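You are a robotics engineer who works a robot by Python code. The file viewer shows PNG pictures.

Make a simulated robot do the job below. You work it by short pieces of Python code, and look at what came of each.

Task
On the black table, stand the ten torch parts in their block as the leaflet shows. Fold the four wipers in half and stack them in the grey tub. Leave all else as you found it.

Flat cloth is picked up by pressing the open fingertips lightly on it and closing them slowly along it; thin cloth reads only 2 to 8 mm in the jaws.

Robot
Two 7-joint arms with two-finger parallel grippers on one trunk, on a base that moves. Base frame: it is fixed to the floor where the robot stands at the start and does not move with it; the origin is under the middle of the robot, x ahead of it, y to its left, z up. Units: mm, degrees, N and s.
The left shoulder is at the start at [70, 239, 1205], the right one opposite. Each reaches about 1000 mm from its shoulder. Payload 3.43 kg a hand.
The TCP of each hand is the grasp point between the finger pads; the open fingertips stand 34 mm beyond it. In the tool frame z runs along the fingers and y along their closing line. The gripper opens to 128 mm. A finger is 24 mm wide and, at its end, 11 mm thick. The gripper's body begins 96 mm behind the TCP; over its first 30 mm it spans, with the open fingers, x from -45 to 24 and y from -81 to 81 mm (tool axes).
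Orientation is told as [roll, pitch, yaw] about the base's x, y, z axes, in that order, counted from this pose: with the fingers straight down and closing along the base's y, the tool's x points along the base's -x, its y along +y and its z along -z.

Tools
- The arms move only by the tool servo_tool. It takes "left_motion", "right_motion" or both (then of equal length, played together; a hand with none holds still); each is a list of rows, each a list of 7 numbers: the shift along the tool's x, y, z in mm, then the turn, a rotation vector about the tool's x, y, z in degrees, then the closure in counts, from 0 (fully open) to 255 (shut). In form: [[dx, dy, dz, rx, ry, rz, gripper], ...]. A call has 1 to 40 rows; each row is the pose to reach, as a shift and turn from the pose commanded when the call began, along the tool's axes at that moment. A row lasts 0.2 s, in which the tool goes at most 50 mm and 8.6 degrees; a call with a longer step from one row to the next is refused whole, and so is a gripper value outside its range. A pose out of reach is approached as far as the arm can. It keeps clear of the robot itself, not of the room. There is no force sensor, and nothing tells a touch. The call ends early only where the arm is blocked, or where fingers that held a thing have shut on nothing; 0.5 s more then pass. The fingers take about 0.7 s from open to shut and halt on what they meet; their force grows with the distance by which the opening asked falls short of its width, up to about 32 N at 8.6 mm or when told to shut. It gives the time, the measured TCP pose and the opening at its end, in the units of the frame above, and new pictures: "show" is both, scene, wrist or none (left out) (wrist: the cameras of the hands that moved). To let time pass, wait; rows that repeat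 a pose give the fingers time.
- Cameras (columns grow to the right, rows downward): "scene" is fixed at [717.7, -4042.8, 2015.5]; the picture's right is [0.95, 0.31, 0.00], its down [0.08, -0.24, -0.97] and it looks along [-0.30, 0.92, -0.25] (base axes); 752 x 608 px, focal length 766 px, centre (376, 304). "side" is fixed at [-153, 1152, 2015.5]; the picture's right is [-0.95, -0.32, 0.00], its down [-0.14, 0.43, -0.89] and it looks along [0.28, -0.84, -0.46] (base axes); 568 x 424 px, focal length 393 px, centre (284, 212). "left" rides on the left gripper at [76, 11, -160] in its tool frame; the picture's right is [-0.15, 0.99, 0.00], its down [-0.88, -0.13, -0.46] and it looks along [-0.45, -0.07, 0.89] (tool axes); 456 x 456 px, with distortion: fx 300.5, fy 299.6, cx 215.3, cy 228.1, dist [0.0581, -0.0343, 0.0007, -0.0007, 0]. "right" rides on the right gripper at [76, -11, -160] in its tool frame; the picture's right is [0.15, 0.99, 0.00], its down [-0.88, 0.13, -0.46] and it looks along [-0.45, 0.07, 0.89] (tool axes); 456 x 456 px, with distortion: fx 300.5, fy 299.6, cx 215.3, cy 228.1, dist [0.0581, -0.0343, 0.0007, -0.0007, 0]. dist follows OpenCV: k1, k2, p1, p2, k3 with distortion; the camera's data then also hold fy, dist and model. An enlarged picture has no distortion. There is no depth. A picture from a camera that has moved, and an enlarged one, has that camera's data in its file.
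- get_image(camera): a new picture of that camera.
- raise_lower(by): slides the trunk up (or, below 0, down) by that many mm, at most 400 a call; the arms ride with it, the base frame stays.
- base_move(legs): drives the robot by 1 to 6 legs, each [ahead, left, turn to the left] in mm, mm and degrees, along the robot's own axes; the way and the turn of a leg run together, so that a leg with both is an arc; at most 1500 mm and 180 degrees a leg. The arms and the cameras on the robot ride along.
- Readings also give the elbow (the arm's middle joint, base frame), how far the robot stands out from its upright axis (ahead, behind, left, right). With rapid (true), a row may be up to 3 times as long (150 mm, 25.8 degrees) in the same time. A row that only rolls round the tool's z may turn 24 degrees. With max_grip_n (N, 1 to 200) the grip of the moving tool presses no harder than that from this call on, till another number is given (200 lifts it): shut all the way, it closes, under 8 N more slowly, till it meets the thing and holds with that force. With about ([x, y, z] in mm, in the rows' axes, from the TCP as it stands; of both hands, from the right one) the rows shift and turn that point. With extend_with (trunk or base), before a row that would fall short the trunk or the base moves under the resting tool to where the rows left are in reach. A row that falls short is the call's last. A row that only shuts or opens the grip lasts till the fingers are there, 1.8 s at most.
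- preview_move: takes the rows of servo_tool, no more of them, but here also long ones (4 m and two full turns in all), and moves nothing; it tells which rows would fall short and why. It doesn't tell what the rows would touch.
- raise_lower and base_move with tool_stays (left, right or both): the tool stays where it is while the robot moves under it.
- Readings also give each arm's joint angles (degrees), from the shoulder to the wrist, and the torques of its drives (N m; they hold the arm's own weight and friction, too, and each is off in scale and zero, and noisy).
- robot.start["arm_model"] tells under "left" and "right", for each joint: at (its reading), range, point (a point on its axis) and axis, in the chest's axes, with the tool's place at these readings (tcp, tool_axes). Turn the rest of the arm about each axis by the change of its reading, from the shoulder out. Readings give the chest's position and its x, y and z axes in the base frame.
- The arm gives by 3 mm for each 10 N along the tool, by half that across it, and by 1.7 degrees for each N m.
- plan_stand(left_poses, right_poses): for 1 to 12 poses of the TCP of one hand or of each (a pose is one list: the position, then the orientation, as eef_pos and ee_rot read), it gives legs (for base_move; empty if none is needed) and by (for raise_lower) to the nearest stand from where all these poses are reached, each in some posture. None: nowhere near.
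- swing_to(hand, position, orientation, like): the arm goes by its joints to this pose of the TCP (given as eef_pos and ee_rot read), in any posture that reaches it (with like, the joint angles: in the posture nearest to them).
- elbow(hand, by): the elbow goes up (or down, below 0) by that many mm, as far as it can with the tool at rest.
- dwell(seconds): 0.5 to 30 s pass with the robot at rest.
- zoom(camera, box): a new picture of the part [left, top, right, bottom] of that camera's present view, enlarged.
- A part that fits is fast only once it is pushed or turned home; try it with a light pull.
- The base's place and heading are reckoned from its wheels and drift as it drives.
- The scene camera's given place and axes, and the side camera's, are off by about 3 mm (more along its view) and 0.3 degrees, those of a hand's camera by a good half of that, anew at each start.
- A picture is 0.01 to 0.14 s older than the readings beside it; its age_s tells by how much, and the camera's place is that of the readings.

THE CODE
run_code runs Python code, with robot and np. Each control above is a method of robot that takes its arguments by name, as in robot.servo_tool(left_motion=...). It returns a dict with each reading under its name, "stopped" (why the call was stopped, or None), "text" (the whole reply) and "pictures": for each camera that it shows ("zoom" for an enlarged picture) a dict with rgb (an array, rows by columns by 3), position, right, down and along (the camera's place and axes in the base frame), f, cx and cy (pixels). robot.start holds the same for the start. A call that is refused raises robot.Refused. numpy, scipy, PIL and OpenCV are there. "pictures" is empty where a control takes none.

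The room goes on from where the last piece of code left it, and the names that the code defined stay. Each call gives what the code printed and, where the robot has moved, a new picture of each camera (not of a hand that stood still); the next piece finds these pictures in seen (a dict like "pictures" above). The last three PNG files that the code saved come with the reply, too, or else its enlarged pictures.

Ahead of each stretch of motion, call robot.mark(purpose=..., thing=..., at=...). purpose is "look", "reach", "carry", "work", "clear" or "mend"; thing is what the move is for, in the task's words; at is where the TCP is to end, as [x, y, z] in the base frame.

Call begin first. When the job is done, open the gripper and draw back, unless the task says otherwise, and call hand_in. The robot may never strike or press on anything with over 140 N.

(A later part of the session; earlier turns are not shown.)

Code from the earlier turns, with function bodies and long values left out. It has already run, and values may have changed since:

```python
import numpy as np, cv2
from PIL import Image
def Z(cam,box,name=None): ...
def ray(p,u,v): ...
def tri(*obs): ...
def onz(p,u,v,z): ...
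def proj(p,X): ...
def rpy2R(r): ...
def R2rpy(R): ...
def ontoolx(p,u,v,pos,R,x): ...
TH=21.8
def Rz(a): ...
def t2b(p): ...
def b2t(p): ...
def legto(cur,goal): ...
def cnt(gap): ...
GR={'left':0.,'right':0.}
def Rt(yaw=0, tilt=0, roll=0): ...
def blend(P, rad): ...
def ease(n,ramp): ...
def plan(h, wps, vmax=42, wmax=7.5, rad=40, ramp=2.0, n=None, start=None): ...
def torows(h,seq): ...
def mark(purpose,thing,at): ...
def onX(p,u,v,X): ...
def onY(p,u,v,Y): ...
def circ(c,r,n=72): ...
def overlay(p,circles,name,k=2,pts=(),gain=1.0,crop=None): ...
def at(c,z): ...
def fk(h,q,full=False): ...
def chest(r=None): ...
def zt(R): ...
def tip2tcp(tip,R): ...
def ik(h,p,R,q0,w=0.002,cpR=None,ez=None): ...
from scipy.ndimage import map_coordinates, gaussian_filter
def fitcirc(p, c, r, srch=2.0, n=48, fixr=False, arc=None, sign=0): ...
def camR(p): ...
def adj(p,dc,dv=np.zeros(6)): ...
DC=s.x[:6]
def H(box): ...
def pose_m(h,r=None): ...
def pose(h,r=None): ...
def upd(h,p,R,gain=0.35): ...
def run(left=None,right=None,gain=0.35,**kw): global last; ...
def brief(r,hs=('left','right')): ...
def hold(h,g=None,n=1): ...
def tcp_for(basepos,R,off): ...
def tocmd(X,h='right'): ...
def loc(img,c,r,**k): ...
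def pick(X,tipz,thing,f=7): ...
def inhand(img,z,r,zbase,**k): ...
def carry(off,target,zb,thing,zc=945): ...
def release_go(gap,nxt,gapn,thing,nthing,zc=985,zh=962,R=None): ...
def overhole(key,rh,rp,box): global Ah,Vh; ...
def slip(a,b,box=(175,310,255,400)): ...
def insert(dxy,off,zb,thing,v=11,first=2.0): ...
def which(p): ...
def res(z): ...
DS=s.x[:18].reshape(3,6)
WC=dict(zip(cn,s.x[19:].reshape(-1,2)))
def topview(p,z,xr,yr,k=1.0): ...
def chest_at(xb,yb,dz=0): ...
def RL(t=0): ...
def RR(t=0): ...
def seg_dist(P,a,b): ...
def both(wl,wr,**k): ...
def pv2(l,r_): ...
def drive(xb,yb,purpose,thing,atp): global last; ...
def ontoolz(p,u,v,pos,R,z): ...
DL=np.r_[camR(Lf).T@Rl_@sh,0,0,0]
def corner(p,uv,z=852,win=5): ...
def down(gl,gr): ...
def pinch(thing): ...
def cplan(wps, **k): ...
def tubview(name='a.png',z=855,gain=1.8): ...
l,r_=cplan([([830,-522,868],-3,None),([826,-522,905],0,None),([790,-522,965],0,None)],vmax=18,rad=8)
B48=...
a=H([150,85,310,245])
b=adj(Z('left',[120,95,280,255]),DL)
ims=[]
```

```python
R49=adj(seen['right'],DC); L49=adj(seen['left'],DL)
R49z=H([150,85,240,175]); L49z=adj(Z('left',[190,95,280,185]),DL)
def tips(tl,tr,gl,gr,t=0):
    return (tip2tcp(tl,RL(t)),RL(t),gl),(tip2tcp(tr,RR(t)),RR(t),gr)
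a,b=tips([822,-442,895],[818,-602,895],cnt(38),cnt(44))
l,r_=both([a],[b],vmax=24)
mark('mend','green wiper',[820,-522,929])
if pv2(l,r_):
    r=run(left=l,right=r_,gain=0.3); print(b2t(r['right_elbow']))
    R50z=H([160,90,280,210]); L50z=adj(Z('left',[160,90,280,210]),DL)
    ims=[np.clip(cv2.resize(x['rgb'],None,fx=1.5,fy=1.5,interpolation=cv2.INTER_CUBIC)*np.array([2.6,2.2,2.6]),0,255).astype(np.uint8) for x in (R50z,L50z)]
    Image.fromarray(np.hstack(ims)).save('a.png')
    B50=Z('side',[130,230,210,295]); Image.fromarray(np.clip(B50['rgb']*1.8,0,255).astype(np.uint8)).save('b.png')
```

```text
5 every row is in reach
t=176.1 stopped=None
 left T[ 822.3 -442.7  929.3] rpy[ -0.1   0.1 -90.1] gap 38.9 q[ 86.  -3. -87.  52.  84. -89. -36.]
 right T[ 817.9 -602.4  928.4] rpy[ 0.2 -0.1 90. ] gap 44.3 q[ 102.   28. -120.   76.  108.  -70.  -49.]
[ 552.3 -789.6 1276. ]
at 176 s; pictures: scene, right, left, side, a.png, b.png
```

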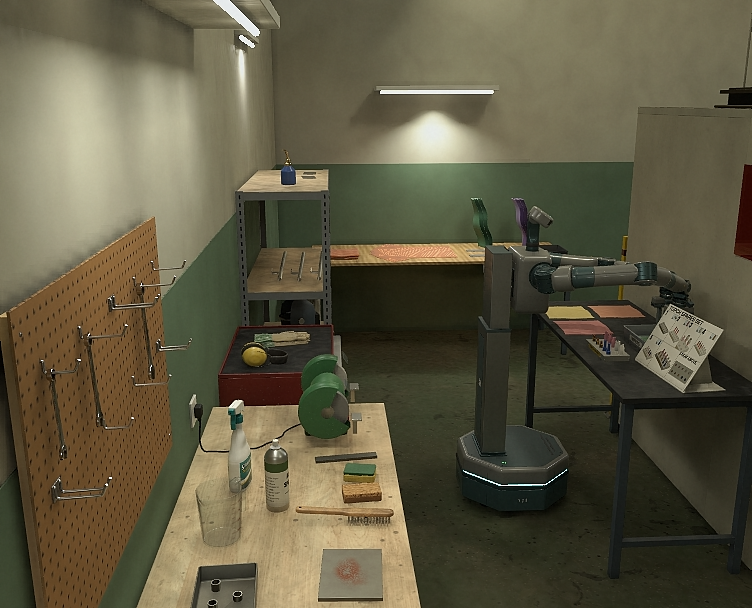

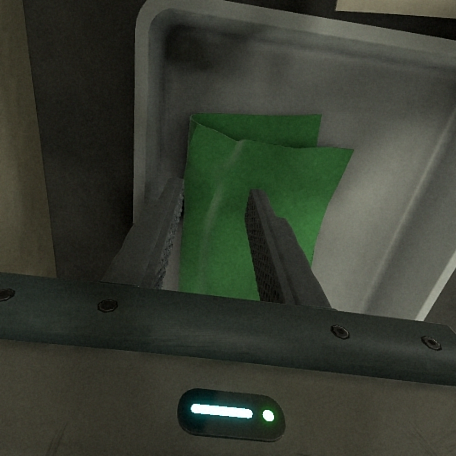

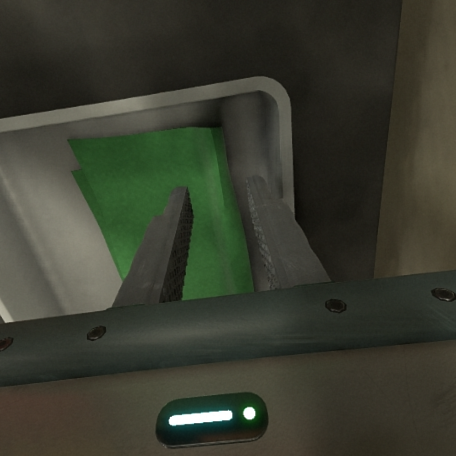

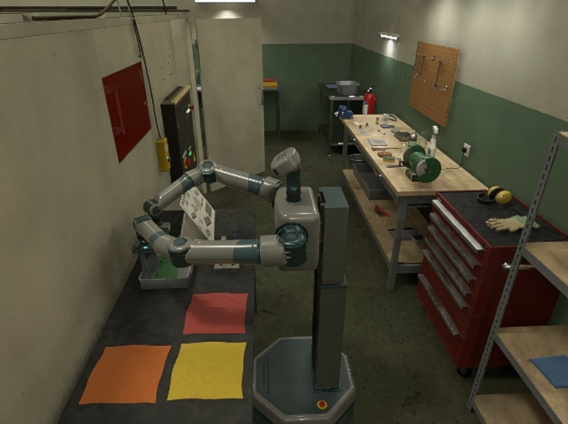

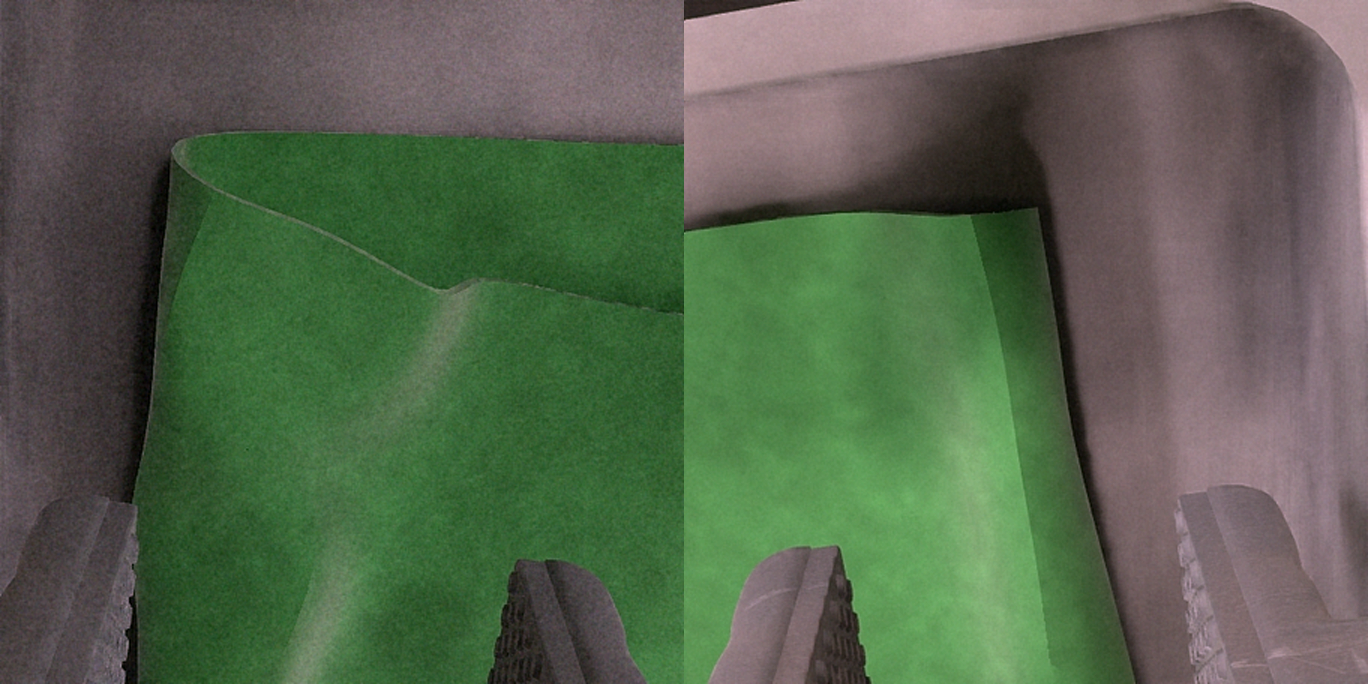

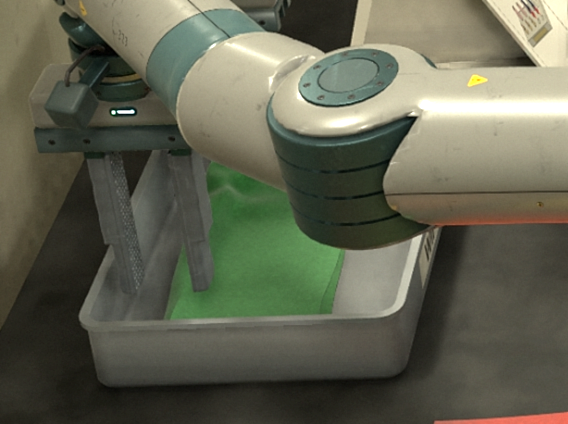

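```python
def warp(p,z,xs,ys,d=(0,0)):
    XX,YY=np.meshgrid(xs+d[0],ys+d[1],indexing='ij'); P=np.stack([XX.ravel(),YY.ravel(),np.full(XX.size,z)],1)
    q=proj(p,(Rz(TH)@P.T).T).reshape(*XX.shape,2).astype(np.float32)-0.5
    g=np.log(p['rgb'][:,:,1].astype(np.float32)+3)
    w=cv2.remap(g,q[...,0],q[...,1],cv2.INTER_LINEAR,borderValue=np.nan)
    return w
def sweep(a,b,xr,yr,zs=np.arange(846,892,1.5),k=4,win=10):
    xs=np.arange(xr[1],xr[0],-1/k); ys=np.arange(yr[1],yr[0],-1/k); S=[]
    for z in zs:
        I=[]
        for p in (a,b):
            w=warp(p,z,xs,ys); w=np.nan_to_num(w,nan=np.nanmedian(w)); I.append(gaussian_filter(w,1.5)-gaussian_filter(w,7))
        G=lambda x:gaussian_filter(x,win)
        S.append(G(I[0]*I[1])/np.sqrt(G(I[0]**2)*G(I[1]**2)+1e-12))
    S=np.array(S); return xs,ys,zs[S.argmax(0)],S.max(0)
np.set_printoptions(precision=0,linewidth=220)
for a,b,yr in ((R49z,R50z,(-660,-585)),(L49z,L50z,(-460,-398))):
    xs,ys,Zm,Sm=sweep(a,b,(775,850),yr)
    print('   Y',ys[12::24])
    for i in range(8,len(xs),16): print(xs[i],np.where(Sm[i,12::24]>0.45,Zm[i,12::24]-850,np.nan))
np.set_printoptions(precision=1)
print(b2t(tri((R49z,402/1.5,273/1.5),(R50z,443/1.5,291/1.5))[0]), b2t(tri((L49z,(1164-684)/1.5,114/1.5),(L50z,(1037-684)/1.5,208/1.5))[0]))
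print('flat corners',b2t(tri((R49,297,129),(adj(seen['right'],DC),354,150))[0]),b2t(tri((L49,131,122),(adj(seen['left'],DL),68,139))[0]))
```

```text
Y [-588. -594. -600. -606. -612. -618. -624. -630. -636. -642. -648. -654.]
848.0 [nan nan  5. 10. 10. 10. 10. 10. 10. 10. 10. 11.]
844.0 [14. nan  5. 11. 11. 11. 11. 11. 11. 11. 11.  6.]
840.0 [14. nan  5. 11. 11. 11. 12. 12. 12. 11. 10.  0.]
836.0 [14. nan nan 11. 11. 11. 12. 14. 16. 14.  0.  2.]
832.0 [18. 12. 16. 17. 17. 14. 18. 18. 20. 20.  0.  2.]
828.0 [20. 14. 16. 18. 20. 23. 20. 14. 18. 11.  6.  0.]
824.0 [18. 12. 17. 18. 20. 18. 17. 17. nan  6.  5.  0.]
820.0 [40. 18. 17. 18. 17. 16. 14. 22. 32.  4.  6.  4.]
816.0 [40. 40. 16. 18. 11. 12. 14. 18. -2.  5.  5.  0.]
812.0 [40. 40. nan 10.  8. 11. 14. 16.  2. 10.  5. -4.]
808.0 [38. 40. 10.  6.  6. 10. 11. 14. 17.  8.  5. -2.]
804.0 [ 6. nan  5.  6.  4.  6. 10. 11. 12.  5.  4.  2.]
800.0 [ 6. nan  4.  6.  4.  6.  8.  8.  8.  4.  4.  0.]
796.0 [nan nan  5.  6.  5.  5.  6.  6.  5.  4.  4. -2.]
792.0 [nan nan nan  2.  5. nan  5.  5.  2.  4. 29. -1.]
788.0 [nan nan nan  2.  5. nan  4.  2.  2.  4.  2. -2.]
784.0 [nan nan nan nan  5.  4. nan  4.  2.  4.  4. -1.]
780.0 [nan nan nan nan  6.  5.  6.  4.  4.  5.  2. -1.]
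776.0 [nan nan nan nan nan  2.  5.  4.  8. 10. -1. -4.]
   Y [-401. -407. -413. -419. -425. -431. -437. -443. -449. -455.]
848.0 [ 4.  0.  2.  4.  0. -2.  2. -4. nan 17.]
844.0 [ 4.  4.  4.  4.  2.  0.  4. -2. 12.  5.]
840.0 [5. 5. 5. 6. 5. 6. 5. 5. 8. 6.]
836.0 [ 6.  8.  8. 10. 11.  8.  8.  6.  8.  8.]
832.0 [ 8.  8. 10. 10. 10.  8.  8.  6.  8.  8.]
828.0 [11. 10. 10. 10. 10. 10.  8.  6.  8. 12.]
824.0 [18. 14. 16. 16. 14. 14. 16. 17. 17. 17.]
820.0 [18. 18. 18. 17. 17. 17. 17. 17. 17. 17.]
816.0 [17. 17. 16. 16. 14. 14. 14. 14. 12. 11.]
812.0 [16. 14. 11. 10. 11. 11.  8. 10. 10.  8.]
808.0 [12. 10.  6.  6.  8.  5.  6.  6.  8.  6.]
804.0 [12. 10.  6.  6.  8.  6.  6.  5. nan  2.]
800.0 [12.  8.  6.  6.  8.  6.  5. nan nan nan]
796.0 [10.  6.  6.  6.  8.  6.  4. nan nan nan]
792.0 [10.  6.  6.  8.  6.  5.  2. nan nan nan]
788.0 [ 6.  5.  6.  6.  5.  5.  2. nan nan nan]
784.0 [ 2. -4. nan  6.  6.  5.  5. nan nan nan]
780.0 [nan nan nan  5.  5.  4.  4.  5. nan nan]
776.0 [nan nan nan nan nan  4.  2.  6. 28.  6.]
[ 806.1 -637.9  865.8] [ 829.8 -402.3  860.7]
flat corners [ 715.4 -642.2  854.3] [ 713.  -396.5  852.5]
at 176 s; pictures: none, as the robot has not moved
```

```python
a,b=tips([820.5,-442,856.8],[822.5,-602,856.8],cnt(38),cnt(42))
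l,r_=both([a],[b],vmax=14,ramp=1.5)
mark('mend','green wiper',[821,-522,891])
r=run(left=l,right=r_,gain=0.1,show='none')
gs=[cnt(g) for g in (28,14,0)]
r=run(left=[hold('left',g)[0] for g in gs],right=[hold('right',g)[0] for g in gs],gain=0.1)
def pair(box=(150,90,290,230),name='a.png',gain=2.2):
    a=H(list(box)); b=adj(Z('left',list(box)),DL)
    ims=[np.clip(cv2.resize(x['rgb'],None,fx=1.3,fy=1.3,interpolation=cv2.INTER_CUBIC)*gain,0,255).astype(np.uint8) for x in (a,b)]
    Image.fromarray(np.hstack(ims)).save(name); return a,b
pair();
```

```text
t=177.6 stopped=None
 left T[ 820.9 -442.3  890.8] rpy[ -0.2   0.1 -90.1] gap 38.9 q[ 84.  -3. -90.  51.  85. -86. -36.]
 right T[ 822.5 -602.2  890.9] rpy[-0.1 -0.1 90.1] gap 41.0 q[ 100.   27. -122.   74.  107.  -66.  -49.]
t=179.6 stopped=None
 left T[ 820.4 -442.6  891.5] rpy[  0.1   0.1 -90.1] gap 2.2 q[ 84.  -3. -90.  52.  85. -86. -35.]
 right T[ 822.7 -602.2  890.9] rpy[ 0.1 -0.3 90.1] gap 2.2 q[  99.   27. -121.   74.  107.  -67.  -50.]
at 180 s; pictures: scene, right, left, side, a.png
```

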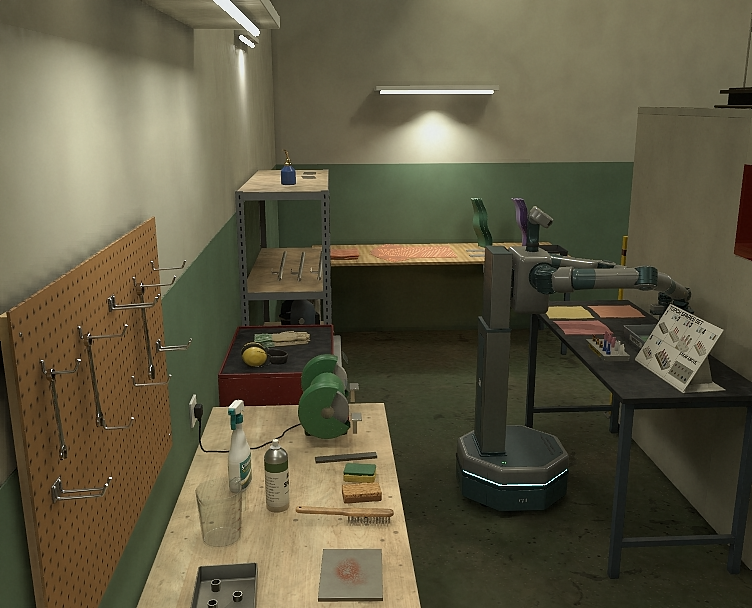

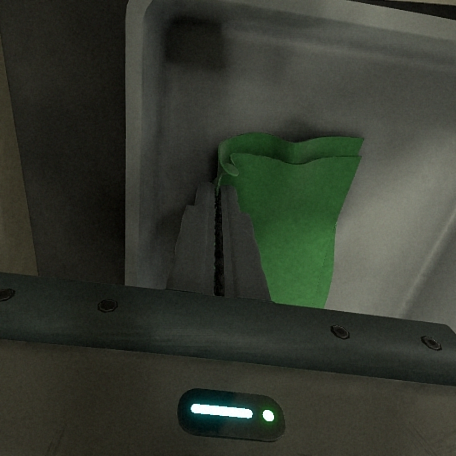

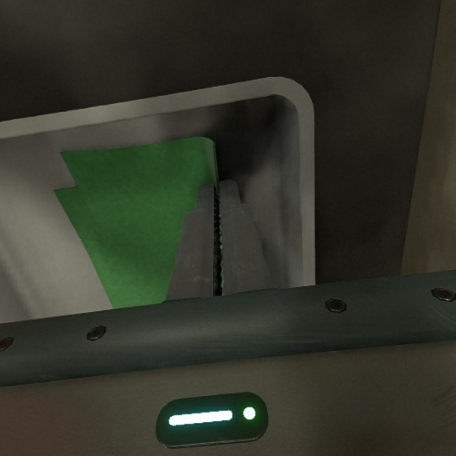

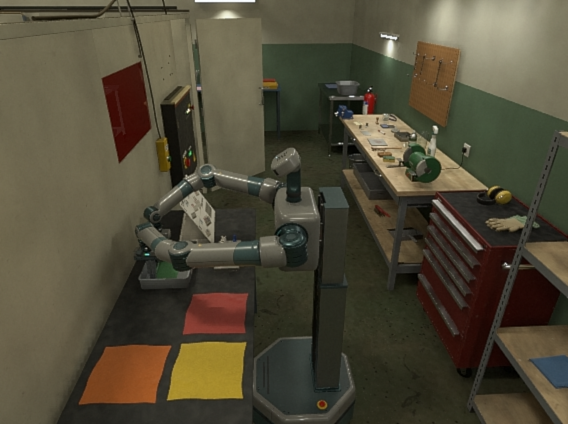

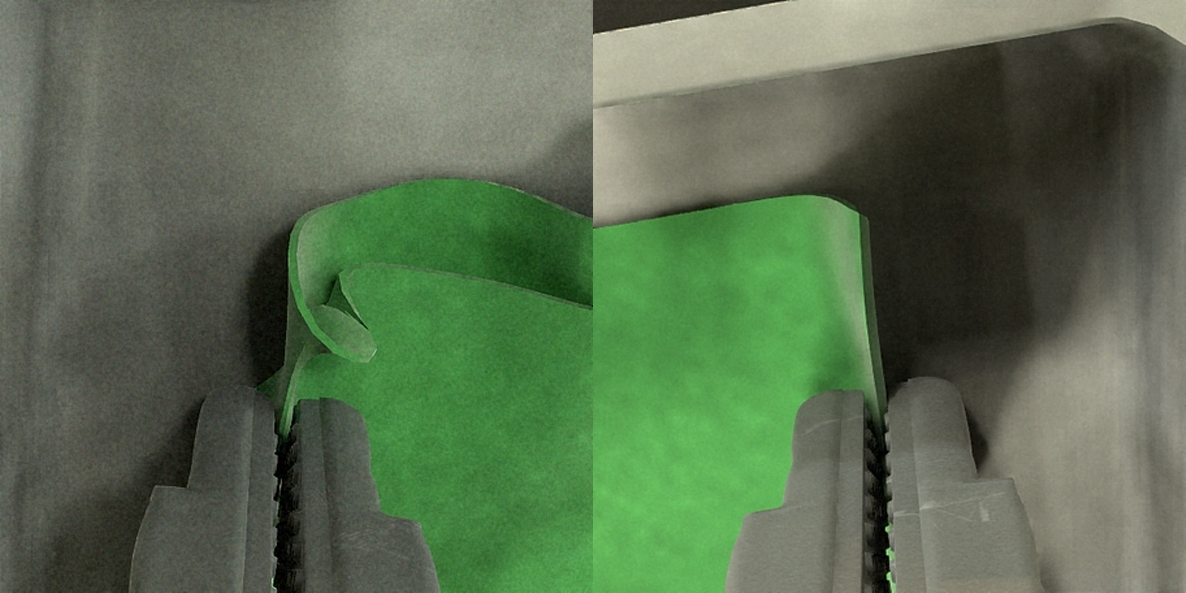

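```python
l,r_=cplan([([775,-522,930],0,None),([712,-522,1000],0,None)],vmax=28,rad=40,hd=[0,80.5,0])
mark('mend','green wiper',[712,-522,1034])
if pv2(l,r_):
    r=run(left=l,right=r_,gain=0.3); print(b2t(r['right_elbow']))
    pair((150,80,290,220)); S51=Z('scene',[630,295,680,340]); Image.fromarray(np.clip(S51['rgb']*2.0,0,255).astype(np.uint8)).save('b.png')
    B51=Z('side',[140,240,200,295]); Image.fromarray(np.clip(B51['rgb']*2.0,0,255).astype(np.uint8)).save('c.png')
```

```text
8 every row is in reach
t=181.8 stopped=None
 left T[ 711.8 -440.8 1034.2] rpy[  0.    0.  -90.1] gap 2.2 q[ 93.   6. -84.  83.  92. -97. -13.]
 right T[ 712.4 -602.1 1034. ] rpy[ 0.1 -0.1 90.1] gap 2.2 q[ 117.   37. -120.  101.  109.  -74.  -35.]
[ 492.7 -849.7 1356. ]
at 183 s; pictures: scene, right, left, side, a.png, b.png, c.png
```

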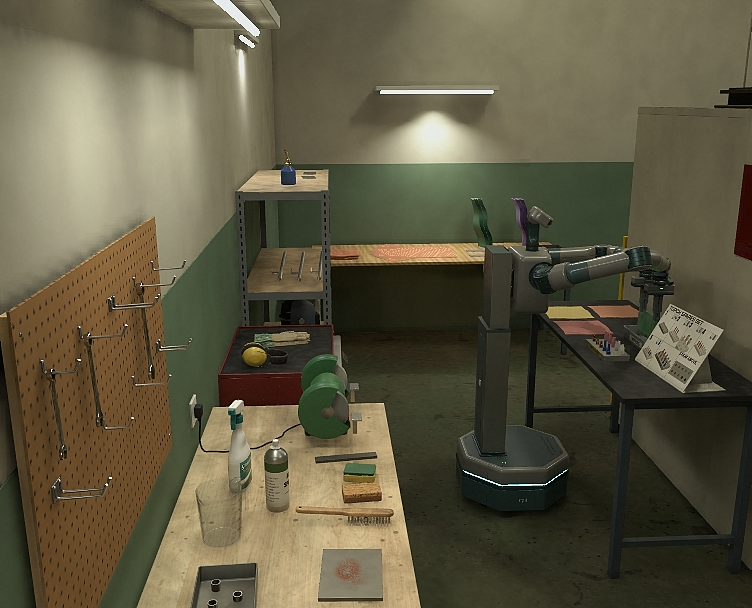

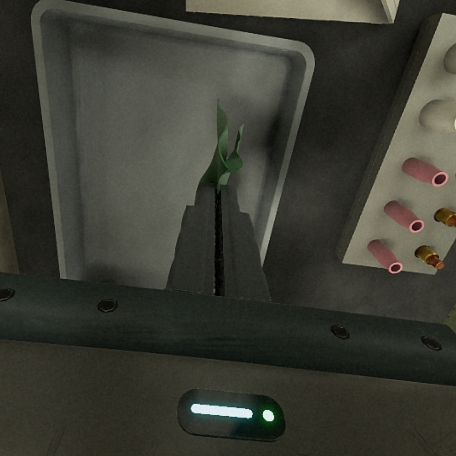

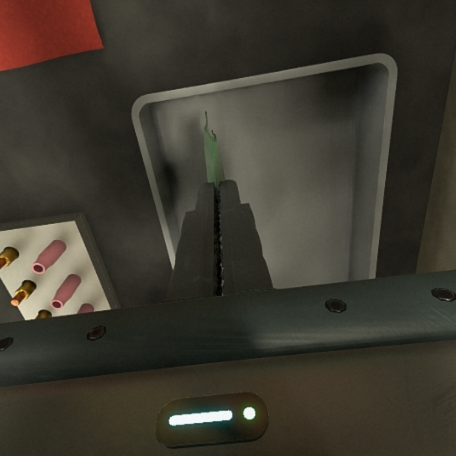

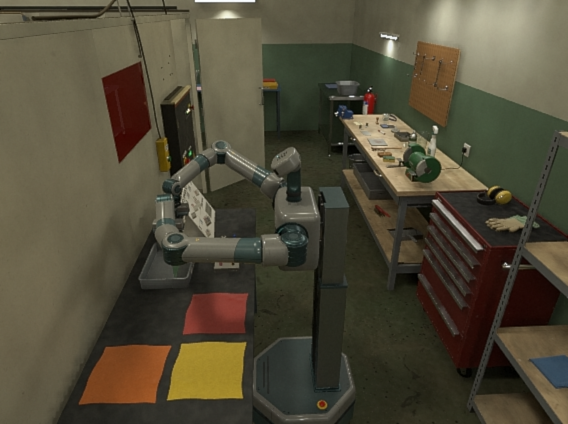

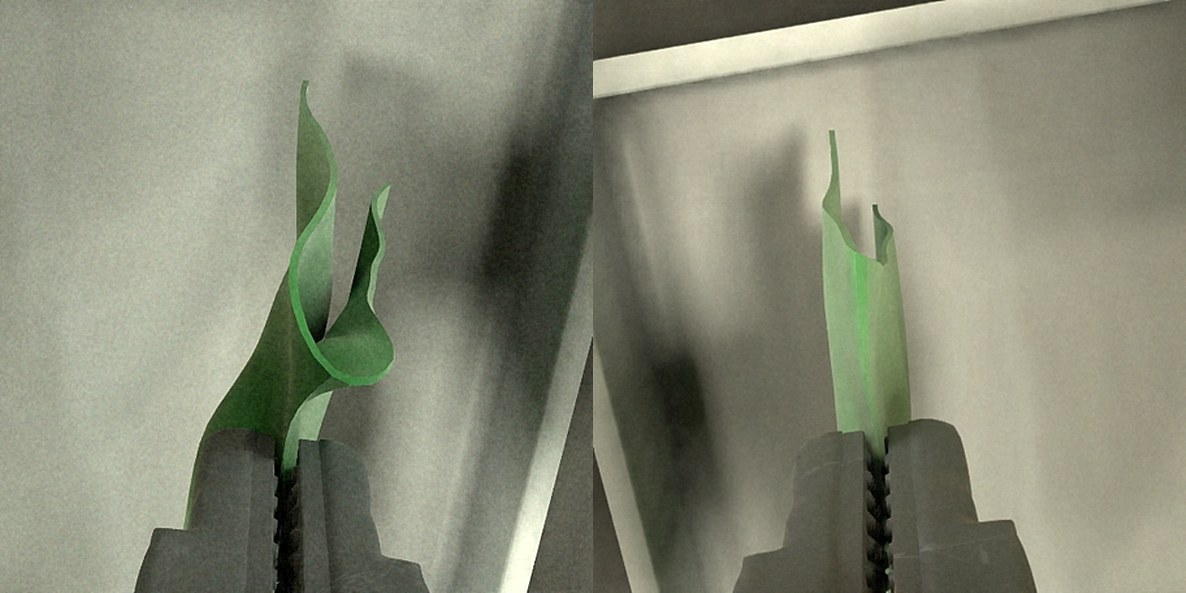

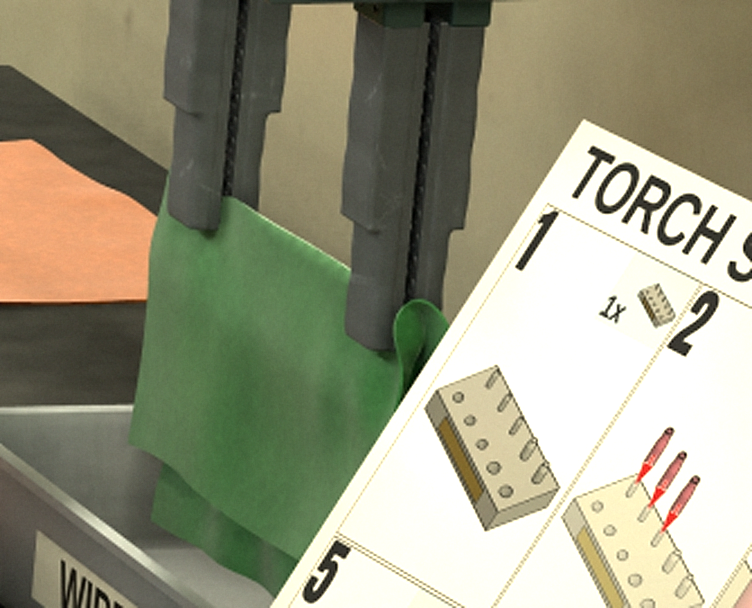

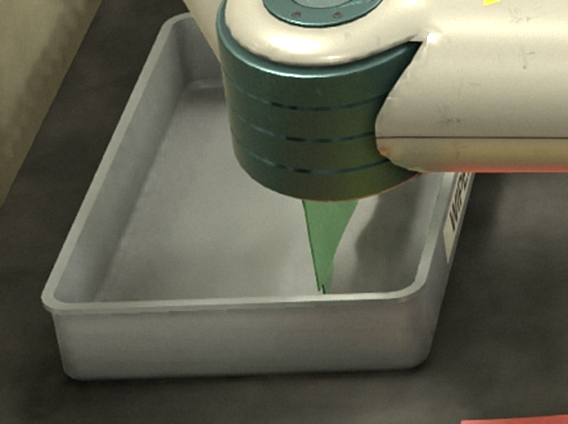

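```python
a,b=pair((150,80,290,220),name='x.png')
s51=adj(S51,DS[0])
for nm,o in dict(nearL=[(s51,130,440),(b,(831-593)/1.3,130/1.3)],farL=[(s51,152,519),(b,(874-593)/1.3,205/1.3)],apexL=[(s51,167,172),(b,(878-593)/1.3,262/1.3)],apexR=[(s51,412,301),(a,360/1.3,382/1.3)]).items():
    X,e=tri(*o); print(nm,b2t(X),np.array(e))
for z in (875,885,895,905): print(z,'farR',b2t(onz(a,305/1.3,80/1.3,z)),'nearR',b2t(onz(a,389/1.3,186/1.3,z)))
for uv in [(130,440),(165,465),(200,492),(250,530),(295,555)]: print('near edge',onX(s51,*uv,707))
for uv in [(152,519),(195,553),(230,566),(270,596)]: print('far edge',onX(s51,*uv,714))
import os; os.remove('x.png')
```

```text
nearL [ 706.8 -394.4  901.5] [0.5 0.5]
farL [ 711.6 -414.3  876.4] [2.3 2.3]
apexL [ 712.3 -401.4 1007.5] [3.5 3.5]
apexR [ 704.7 -630.3 1022.8] [0.4 0.4]
875 farR [ 713.8 -657.5  875. ] nearR [ 690.2 -637.3  875. ]
885 farR [ 714.1 -658.1  885. ] nearR [ 691.2 -638.6  885. ]
895 farR [ 714.4 -658.8  895. ] nearR [ 692.3 -639.9  895. ]
905 farR [ 714.7 -659.4  905. ] nearR [ 693.3 -641.1  905. ]
near edge [ 707.  -392.7  901.1]
near edge [ 707.  -426.8  901.5]
near edge [ 707.  -460.5  901.2]
near edge [ 707.  -507.7  901. ]
near edge [ 707.  -548.4  904.1]
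far edge [ 714.  -402.6  873. ]
far edge [ 714.  -444.4  872.5]
far edge [ 714.  -476.6  877.5]
far edge [ 714.  -514.   877.6]
at 183 s; pictures: 290_zoom.png, 291_zoom.png
```

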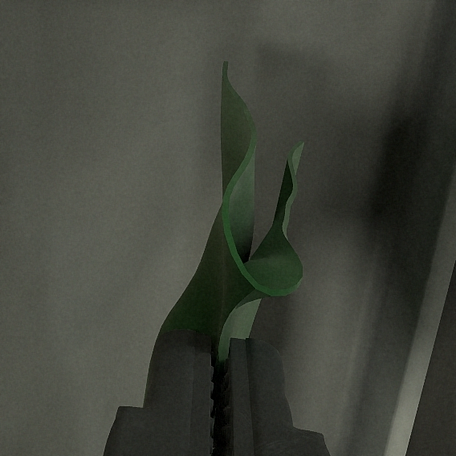

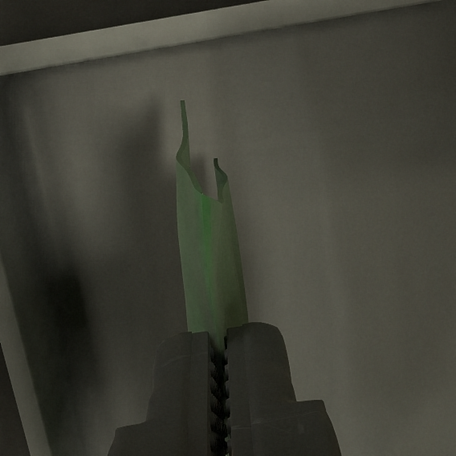

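```python
l,r_=cplan([([684,-530,986],0,None),([716,-530,948],0,None),([772,-530,893],-2,None),([810,-530,865],-4,None)],vmax=22,rad=15)
l+=[l[-1],(l[-1][0],l[-1][1],cnt(20))]; r_+=[r_[-1],(r_[-1][0],r_[-1][1],cnt(20))]
mark('mend','green wiper',[812,-530,899])
if pv2(l,r_):
    r=run(left=l,right=r_,gain=0.3,show='none'); print(b2t(r['right_elbow']))
    l,r_=cplan([([830,-530,862],-3,None),([826,-530,895],0,None),([775,-530,935],0,None)],vmax=18,rad=8)
    mark('clear','green wiper',[775,-530,969])
    r=run(left=l,right=r_,gain=0.3)
    tubview(); B52=Z('side',[130,230,210,295])
```

```text
13 every row is in reach
t=186.1 stopped=None
 left T[ 812.2 -448.7  898.8] rpy[ -4.   -0.1 -90.1] gap 20.2 q[ 83.  -5. -88.  47.  87. -89. -38.]
 right T[ 812.5 -611.   898.8] rpy[ 4.2 -0.3 89.8] gap 20.2 q[  99.   28. -120.   72.  109.  -71.  -52.]
[ 558.2 -785.5 1253. ]
t=188.2 stopped=None
 left T[ 775.1 -449.3  968.8] rpy[  0.   -0.1 -90.1] gap 20.2 q[ 89.   2. -88.  67.  88. -92. -25.]
 right T[ 775.2 -610.5  968.5] rpy[ 0.   0.1 89.8] gap 20.2 q[ 109.   33. -122.   88.  107.  -70.  -43.]
at 188 s; pictures: scene, right, left, side, a.png
```

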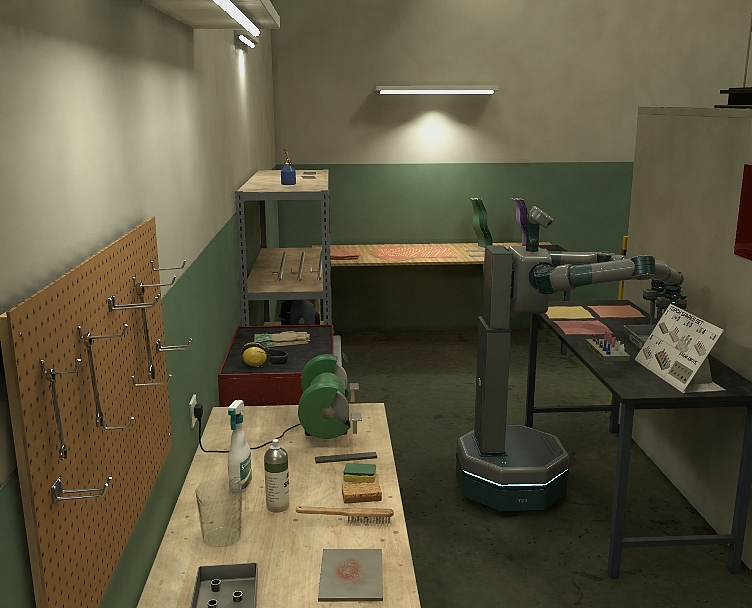

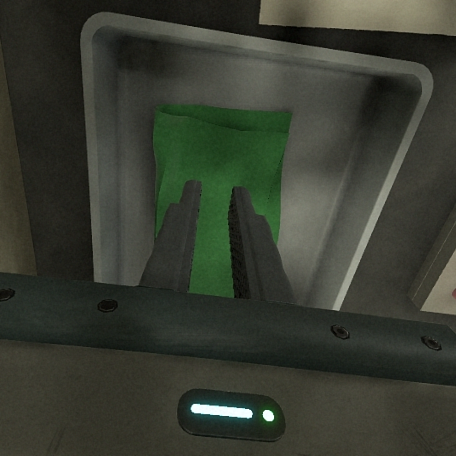

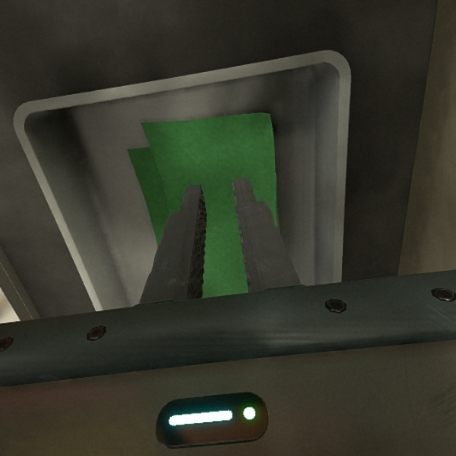

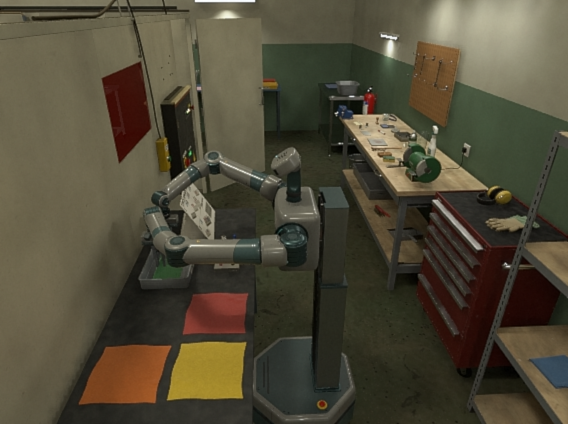

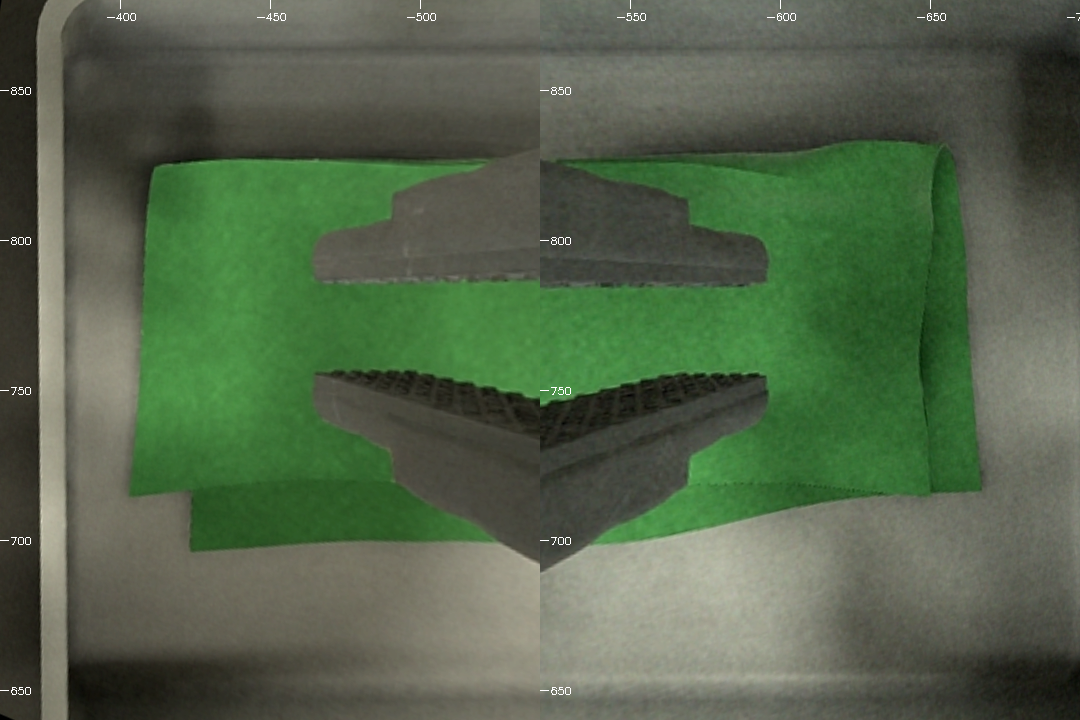

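```python
zt0=852.4
seq=plan('left',[([742,-402,945],RL(),None),([738,-401,zt0+34+8],RL(),None)],vmax=28,rad=25,ramp=1.5)
seq+=[(t2b([738,-401,zt0+34+3]),RL(),GR['left']),(t2b([738,-401,zt0+34]),RL(),GR['left'])]
for s_ in seq: print(b2t(s_[0]))
mark('mend','green wiper',[738,-401,zt0+34])
r=run(left=seq,gain=0.0); print(r['left_joint torques'])
b=adj(Z('left',[100,90,320,310]),DL)
```

```text
[ 767.8 -439.   963.8]
[ 753.6 -418.6  953.3]
[ 742.4 -403.7  934.5]
[ 739.1 -401.3  907.9]
[ 738.  -401.   894.4]
[ 738.  -401.   889.4]
[ 738.  -401.   886.4]
t=190.0 stopped=None
 left T[ 737.7 -401.   889.7] rpy[  0.1  -0.2 -90.2] gap 20.2 q[ 82.  10. -91.  81.  83. -87. -19.]
[26.73, -0.76, 6.52, 0.24, 0.01, 0.0, 0.14]
at 190 s; pictures: scene, left, side, 300_zoom.png
```

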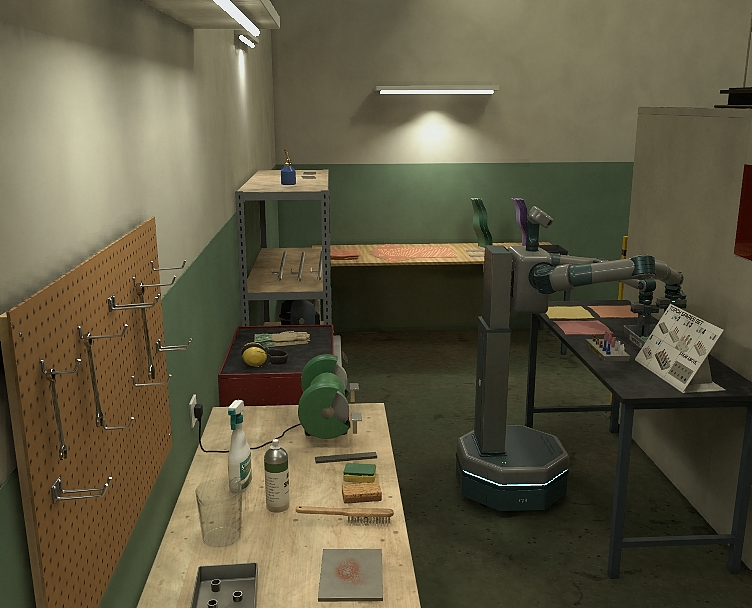

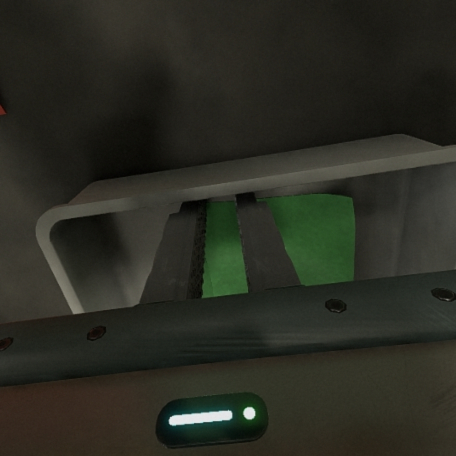

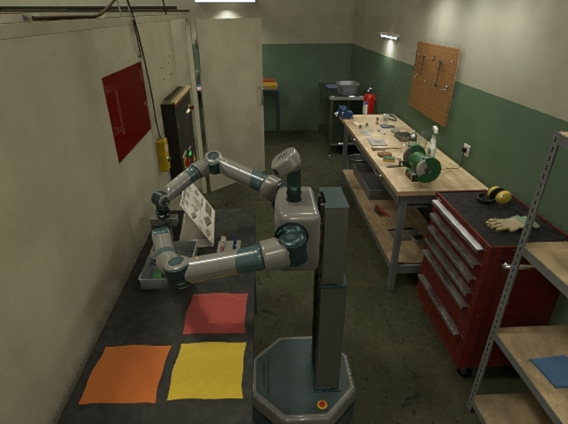

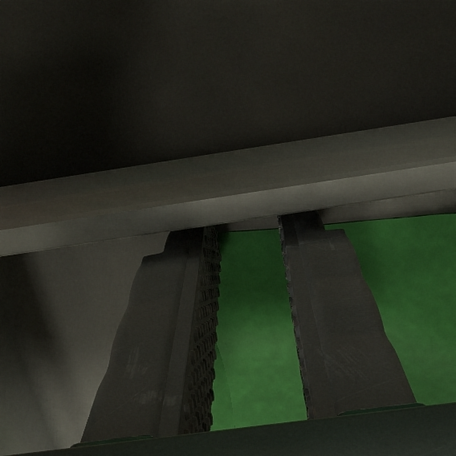

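```python
z_=888.6
seq=[(t2b([738,-401,z_]),RL(),GR['left'])]
seq+=plan('left',[([719,-416,z_],Rt(yaw=-85),None)],vmax=7,ramp=1.2,start=seq[-1])
seq+=[seq[-1]]
seq+=plan('left',[([719,-416,915],Rt(yaw=-86),None),([750,-435,975],RL(),None)],vmax=30,ramp=1.5,rad=15,start=seq[-1])
mark('mend','green wiper',[719,-416,z_])
r=run(left=seq,gain=0.3)
tubview();
```

```text
t=193.0 stopped=None
 left T[ 749.2 -434.7  974.9] rpy[ -0.1   0.1 -90. ] gap 20.2 q[ 89.   5. -87.  75.  88. -92. -20.]
at 193 s; pictures: scene, left, side, a.png
```

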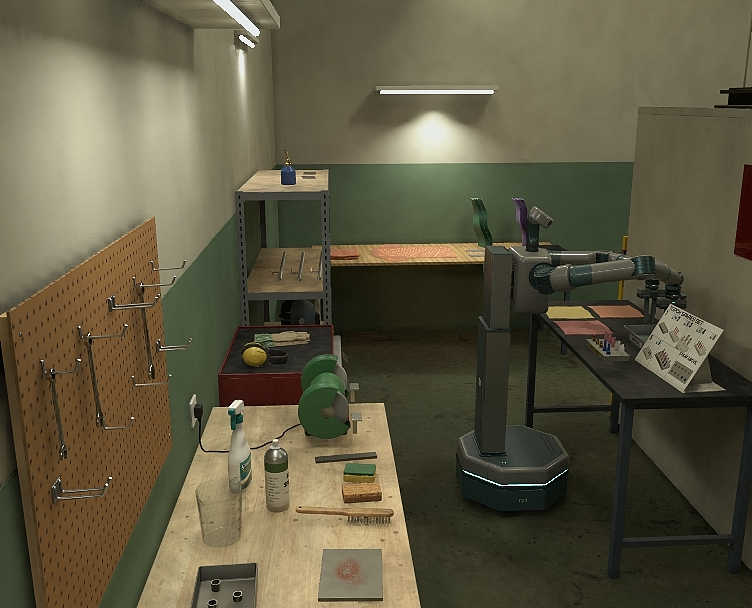

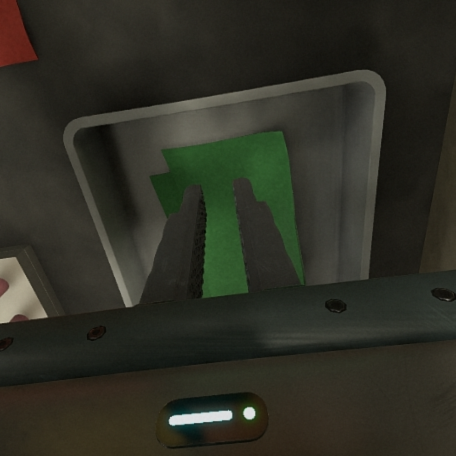

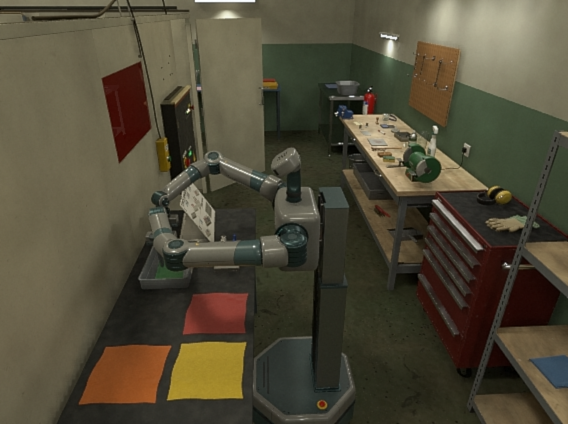

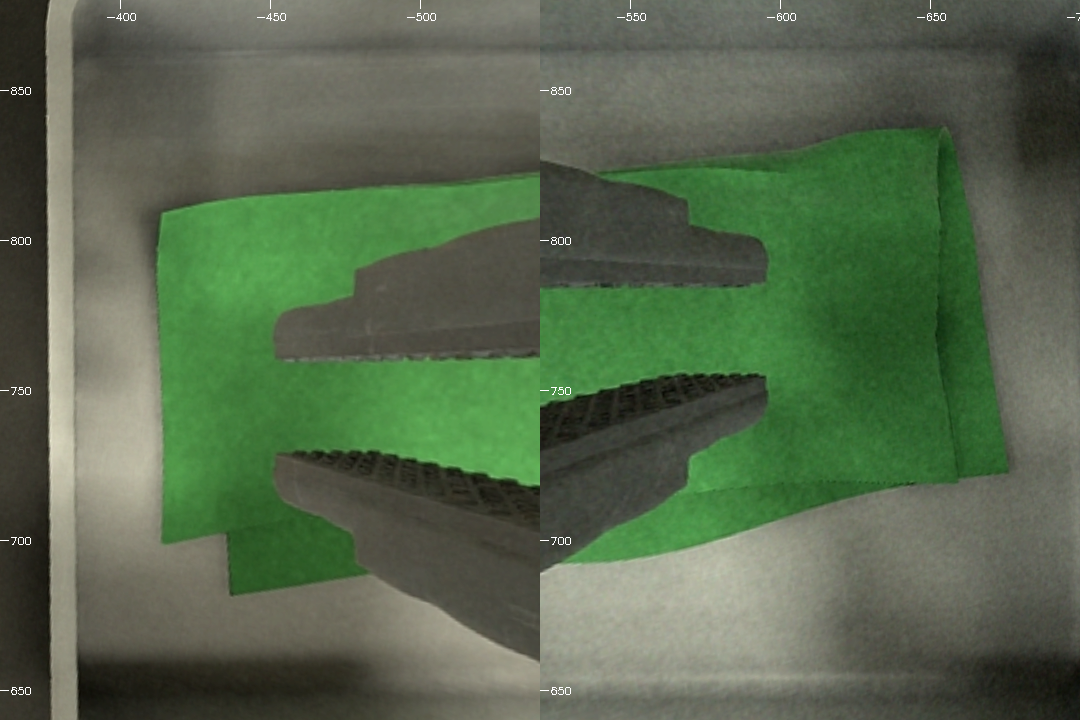

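```python
import time
hl=np.array([486,-124,955.]); hr=np.array([486,-284,955.])
l,r_=both([([700,-385,1015],RL(),cnt(35)),(hl+[30,-35,50],RL(),cnt(58)),(hl,RL(),None)],[([725,-552,1015],RR(),cnt(35)),(hr+[30,-35,50],RR(),cnt(58)),(hr,RR(),None)],vmax=42,rad=60)
print([round(np.linalg.norm(a[0]-b[0])) for a,b in zip(l,r_)])
if pv2(l,r_):
    mark('reach','red wiper',(hl+hr)/2)
    r=run(left=l,right=r_,gain=0.4); print(b2t(r['right_elbow']),b2t(r['left_elbow']))
def cornersnow(exp):
    out={}
    ims={'L':adj(robot.get_image(camera='left')['pictures']['left'],DL),'R':adj(robot.get_image(camera='right')['pictures']['right'],DC)}
    for k,x in exp.items():
        side=k[-1]; cam='left' if side=='L' else 'right'; q=proj(ims[side],t2b([x[0],x[1],851.5]))
        if q.min()<8 or q.max()>448: print(k,'out of view',q); continue
        w=30; box=[max(0,min(456-2*w,q[0]-w)),max(0,min(456-2*w,q[1]-w))]; box+= [box[0]+2*w,box[1]+2*w]
        z=adj(Z(cam,[float(v) for v in box]),DL if side=='L' else DC)
        rgb=gaussian_filter(z['rgb'].astype(float),(1.2,1.2,0)); sat=rgb.max(2)-rgb.min(2)
        m=sat>(np.percentile(sat,97)+np.percentile(sat,20))/2
        n,lab=cv2.connectedComponents(m.astype(np.uint8)); sx=1 if k[0]=='f' else -1; sy=1 if side=='L' else -1
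        qi=proj(z,t2b([x[0]-sx*12,x[1]-sy*12,851.5])).round().astype(int).clip(0,455); li=lab[qi[1],qi[0]]
        vv,uu=np.nonzero(lab==li); P=np.array([b2t(onz(z,u+.5,v+.5,851.5)) for u,v in zip(*[a[::1] for a in (lambda c:(c[:,0,0],c[:,0,1]))(max(cv2.findContours((lab==li).astype(np.uint8),cv2.RETR_EXTERNAL,cv2.CHAIN_APPROX_NONE)[0],key=len))])])
        out[k]=tocmd(P[(sx*P[:,0]+sy*P[:,1]).argmax()],cam)[:2]; print(k,out[k],'expected',np.array(x)[:2],'' if li else 'NO MASK')
    return out
def expc(n): return dict(nL=WC[n+'_nearL'],fL=WC[n+'_farL'],nR=WC[n+'_nearR'],fR=WC[n+'_farR'])
C0=cornersnow(expc('red'))
Image.fromarray(np.zeros((8,8,3),np.uint8)).save('a.png')
```

```text
[177, 174, 172, 170, 169, 168, 167, 166, 165, 164, 162, 161, 160]
13 every row is in reach
t=197.1 stopped=None
 left T[ 486.4 -125.   954.3] rpy[  0.1  -0.2 -90. ] gap 58.3 q[ 83.  57. -85. 144.  87. -92.  -3.]
 right T[ 485.7 -283.4  954.2] rpy[-0.   0.2 89.7] gap 57.2 q[ 115.   -3. -115.  119.  102.  -56.   23.]
[ 559.9 -557.8 1376. ] [ 432.3  208.4 1180. ]
nL [367.4 -74.1] expected [366.8 -74.6] 
fL [618.6 -79.2] expected [618.7 -80.7] 
nR [ 365.7 -323.3] expected [ 364.1 -323.2] 
fR [ 616.7 -327.7] expected [ 616.2 -329.5]
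at 197 s; pictures: scene, right, left, side, a.png
```

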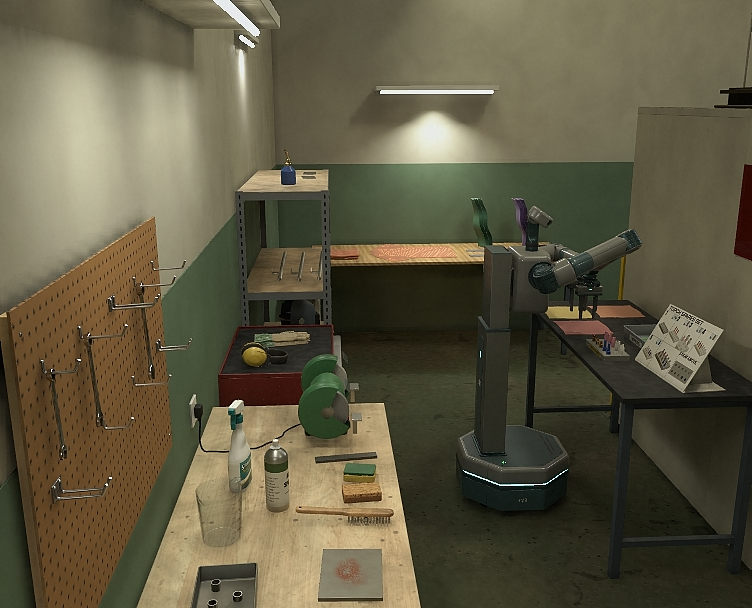

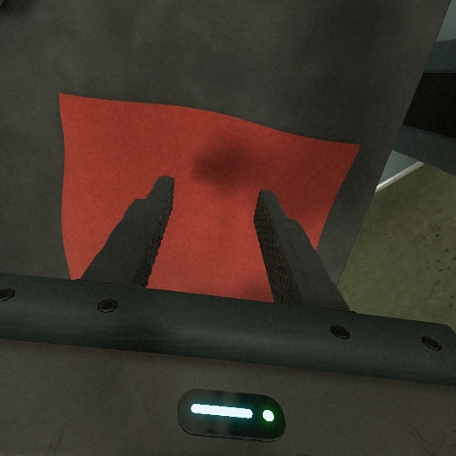

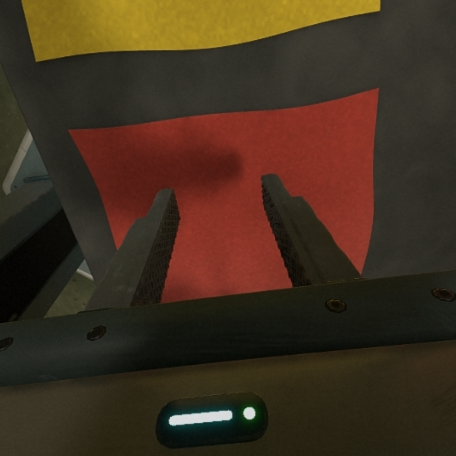

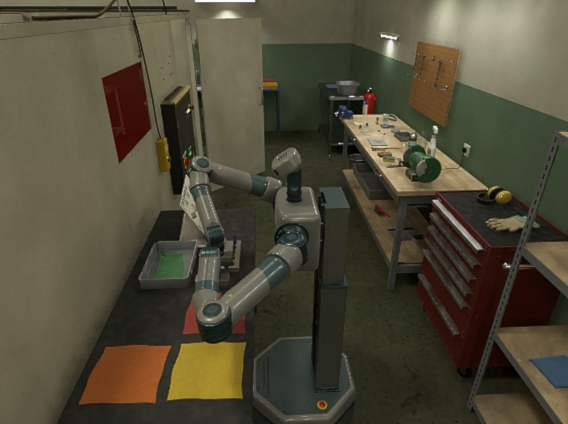

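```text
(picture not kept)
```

```python
import matplotlib; matplotlib.use('Agg'); import matplotlib.pyplot as plt
def edgeprof(cam,D_,xs,y0):
    out=[]
    full=adj(robot.get_image(camera=cam)['pictures'][cam],D_)
    for x0 in xs:
        q=proj(full,t2b([x0,y0,851.5])); z=adj(Z(cam,[float(q[0]-38),float(q[1]-38),float(q[0]+38),float(q[1]+38)]),D_)
        im=z['rgb'][:,:,0].astype(float)
        X=np.arange(x0-25,x0+25,0.25); Y=np.arange(y0-12,y0+12,0.05)
        XX,YY=np.meshgrid(X,Y,indexing='ij'); P=np.stack([XX.ravel(),YY.ravel(),np.full(XX.size,851.5)],1)
        qq=proj(z,(Rz(TH)@P.T).T)-0.5; w=map_coordinates(im,[qq[:,1],qq[:,0]],order=1,mode='nearest').reshape(XX.shape)
        g=np.abs(np.gradient(gaussian_filter(w,(1.5,3)),axis=1)); i=g.argmax(1)
        e=[(g[k,max(0,j-8):j+9]*Y[max(0,j-8):j+9]).sum()/g[k,max(0,j-8):j+9].sum() for k,j in enumerate(i)]
        out.append(np.c_[X,e])
    return np.vstack(out)
eL=edgeprof('left',DL,[393,443,493,543,591],-78); eR=edgeprof('right',DC,[392,442,492,542,590],-327)
fig,ax=plt.subplots(4,1,figsize=(12,10))
for k,e in enumerate((eL,eR)):
    ax[2*k].plot(e[:,0],e[:,1],'.',ms=1); ax[2*k].grid()
    s=gaussian_filter(e[:,1],5,order=1)*4; ax[2*k+1].plot(e[:,0],s); ax[2*k+1].set_ylim(-.2,.2); ax[2*k+1].grid()
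fig.savefig('a.png',dpi=90)
B53=Z('side',[135,235,205,295]); Image.fromarray(np.clip(B53['rgb']*1.8,0,255).astype(np.uint8)).save('b.png')
```

```text
Traceback (most recent call last):
  File "code79", line 2, in <module>
    import matplotlib; matplotlib.use('Agg'); import matplotlib.pyplot as plt
    ^^^^^^^^^^^^^^^^^
ModuleNotFoundError: No module named 'matplotlib'
at 197 s; pictures: none, as the robot has not moved
```

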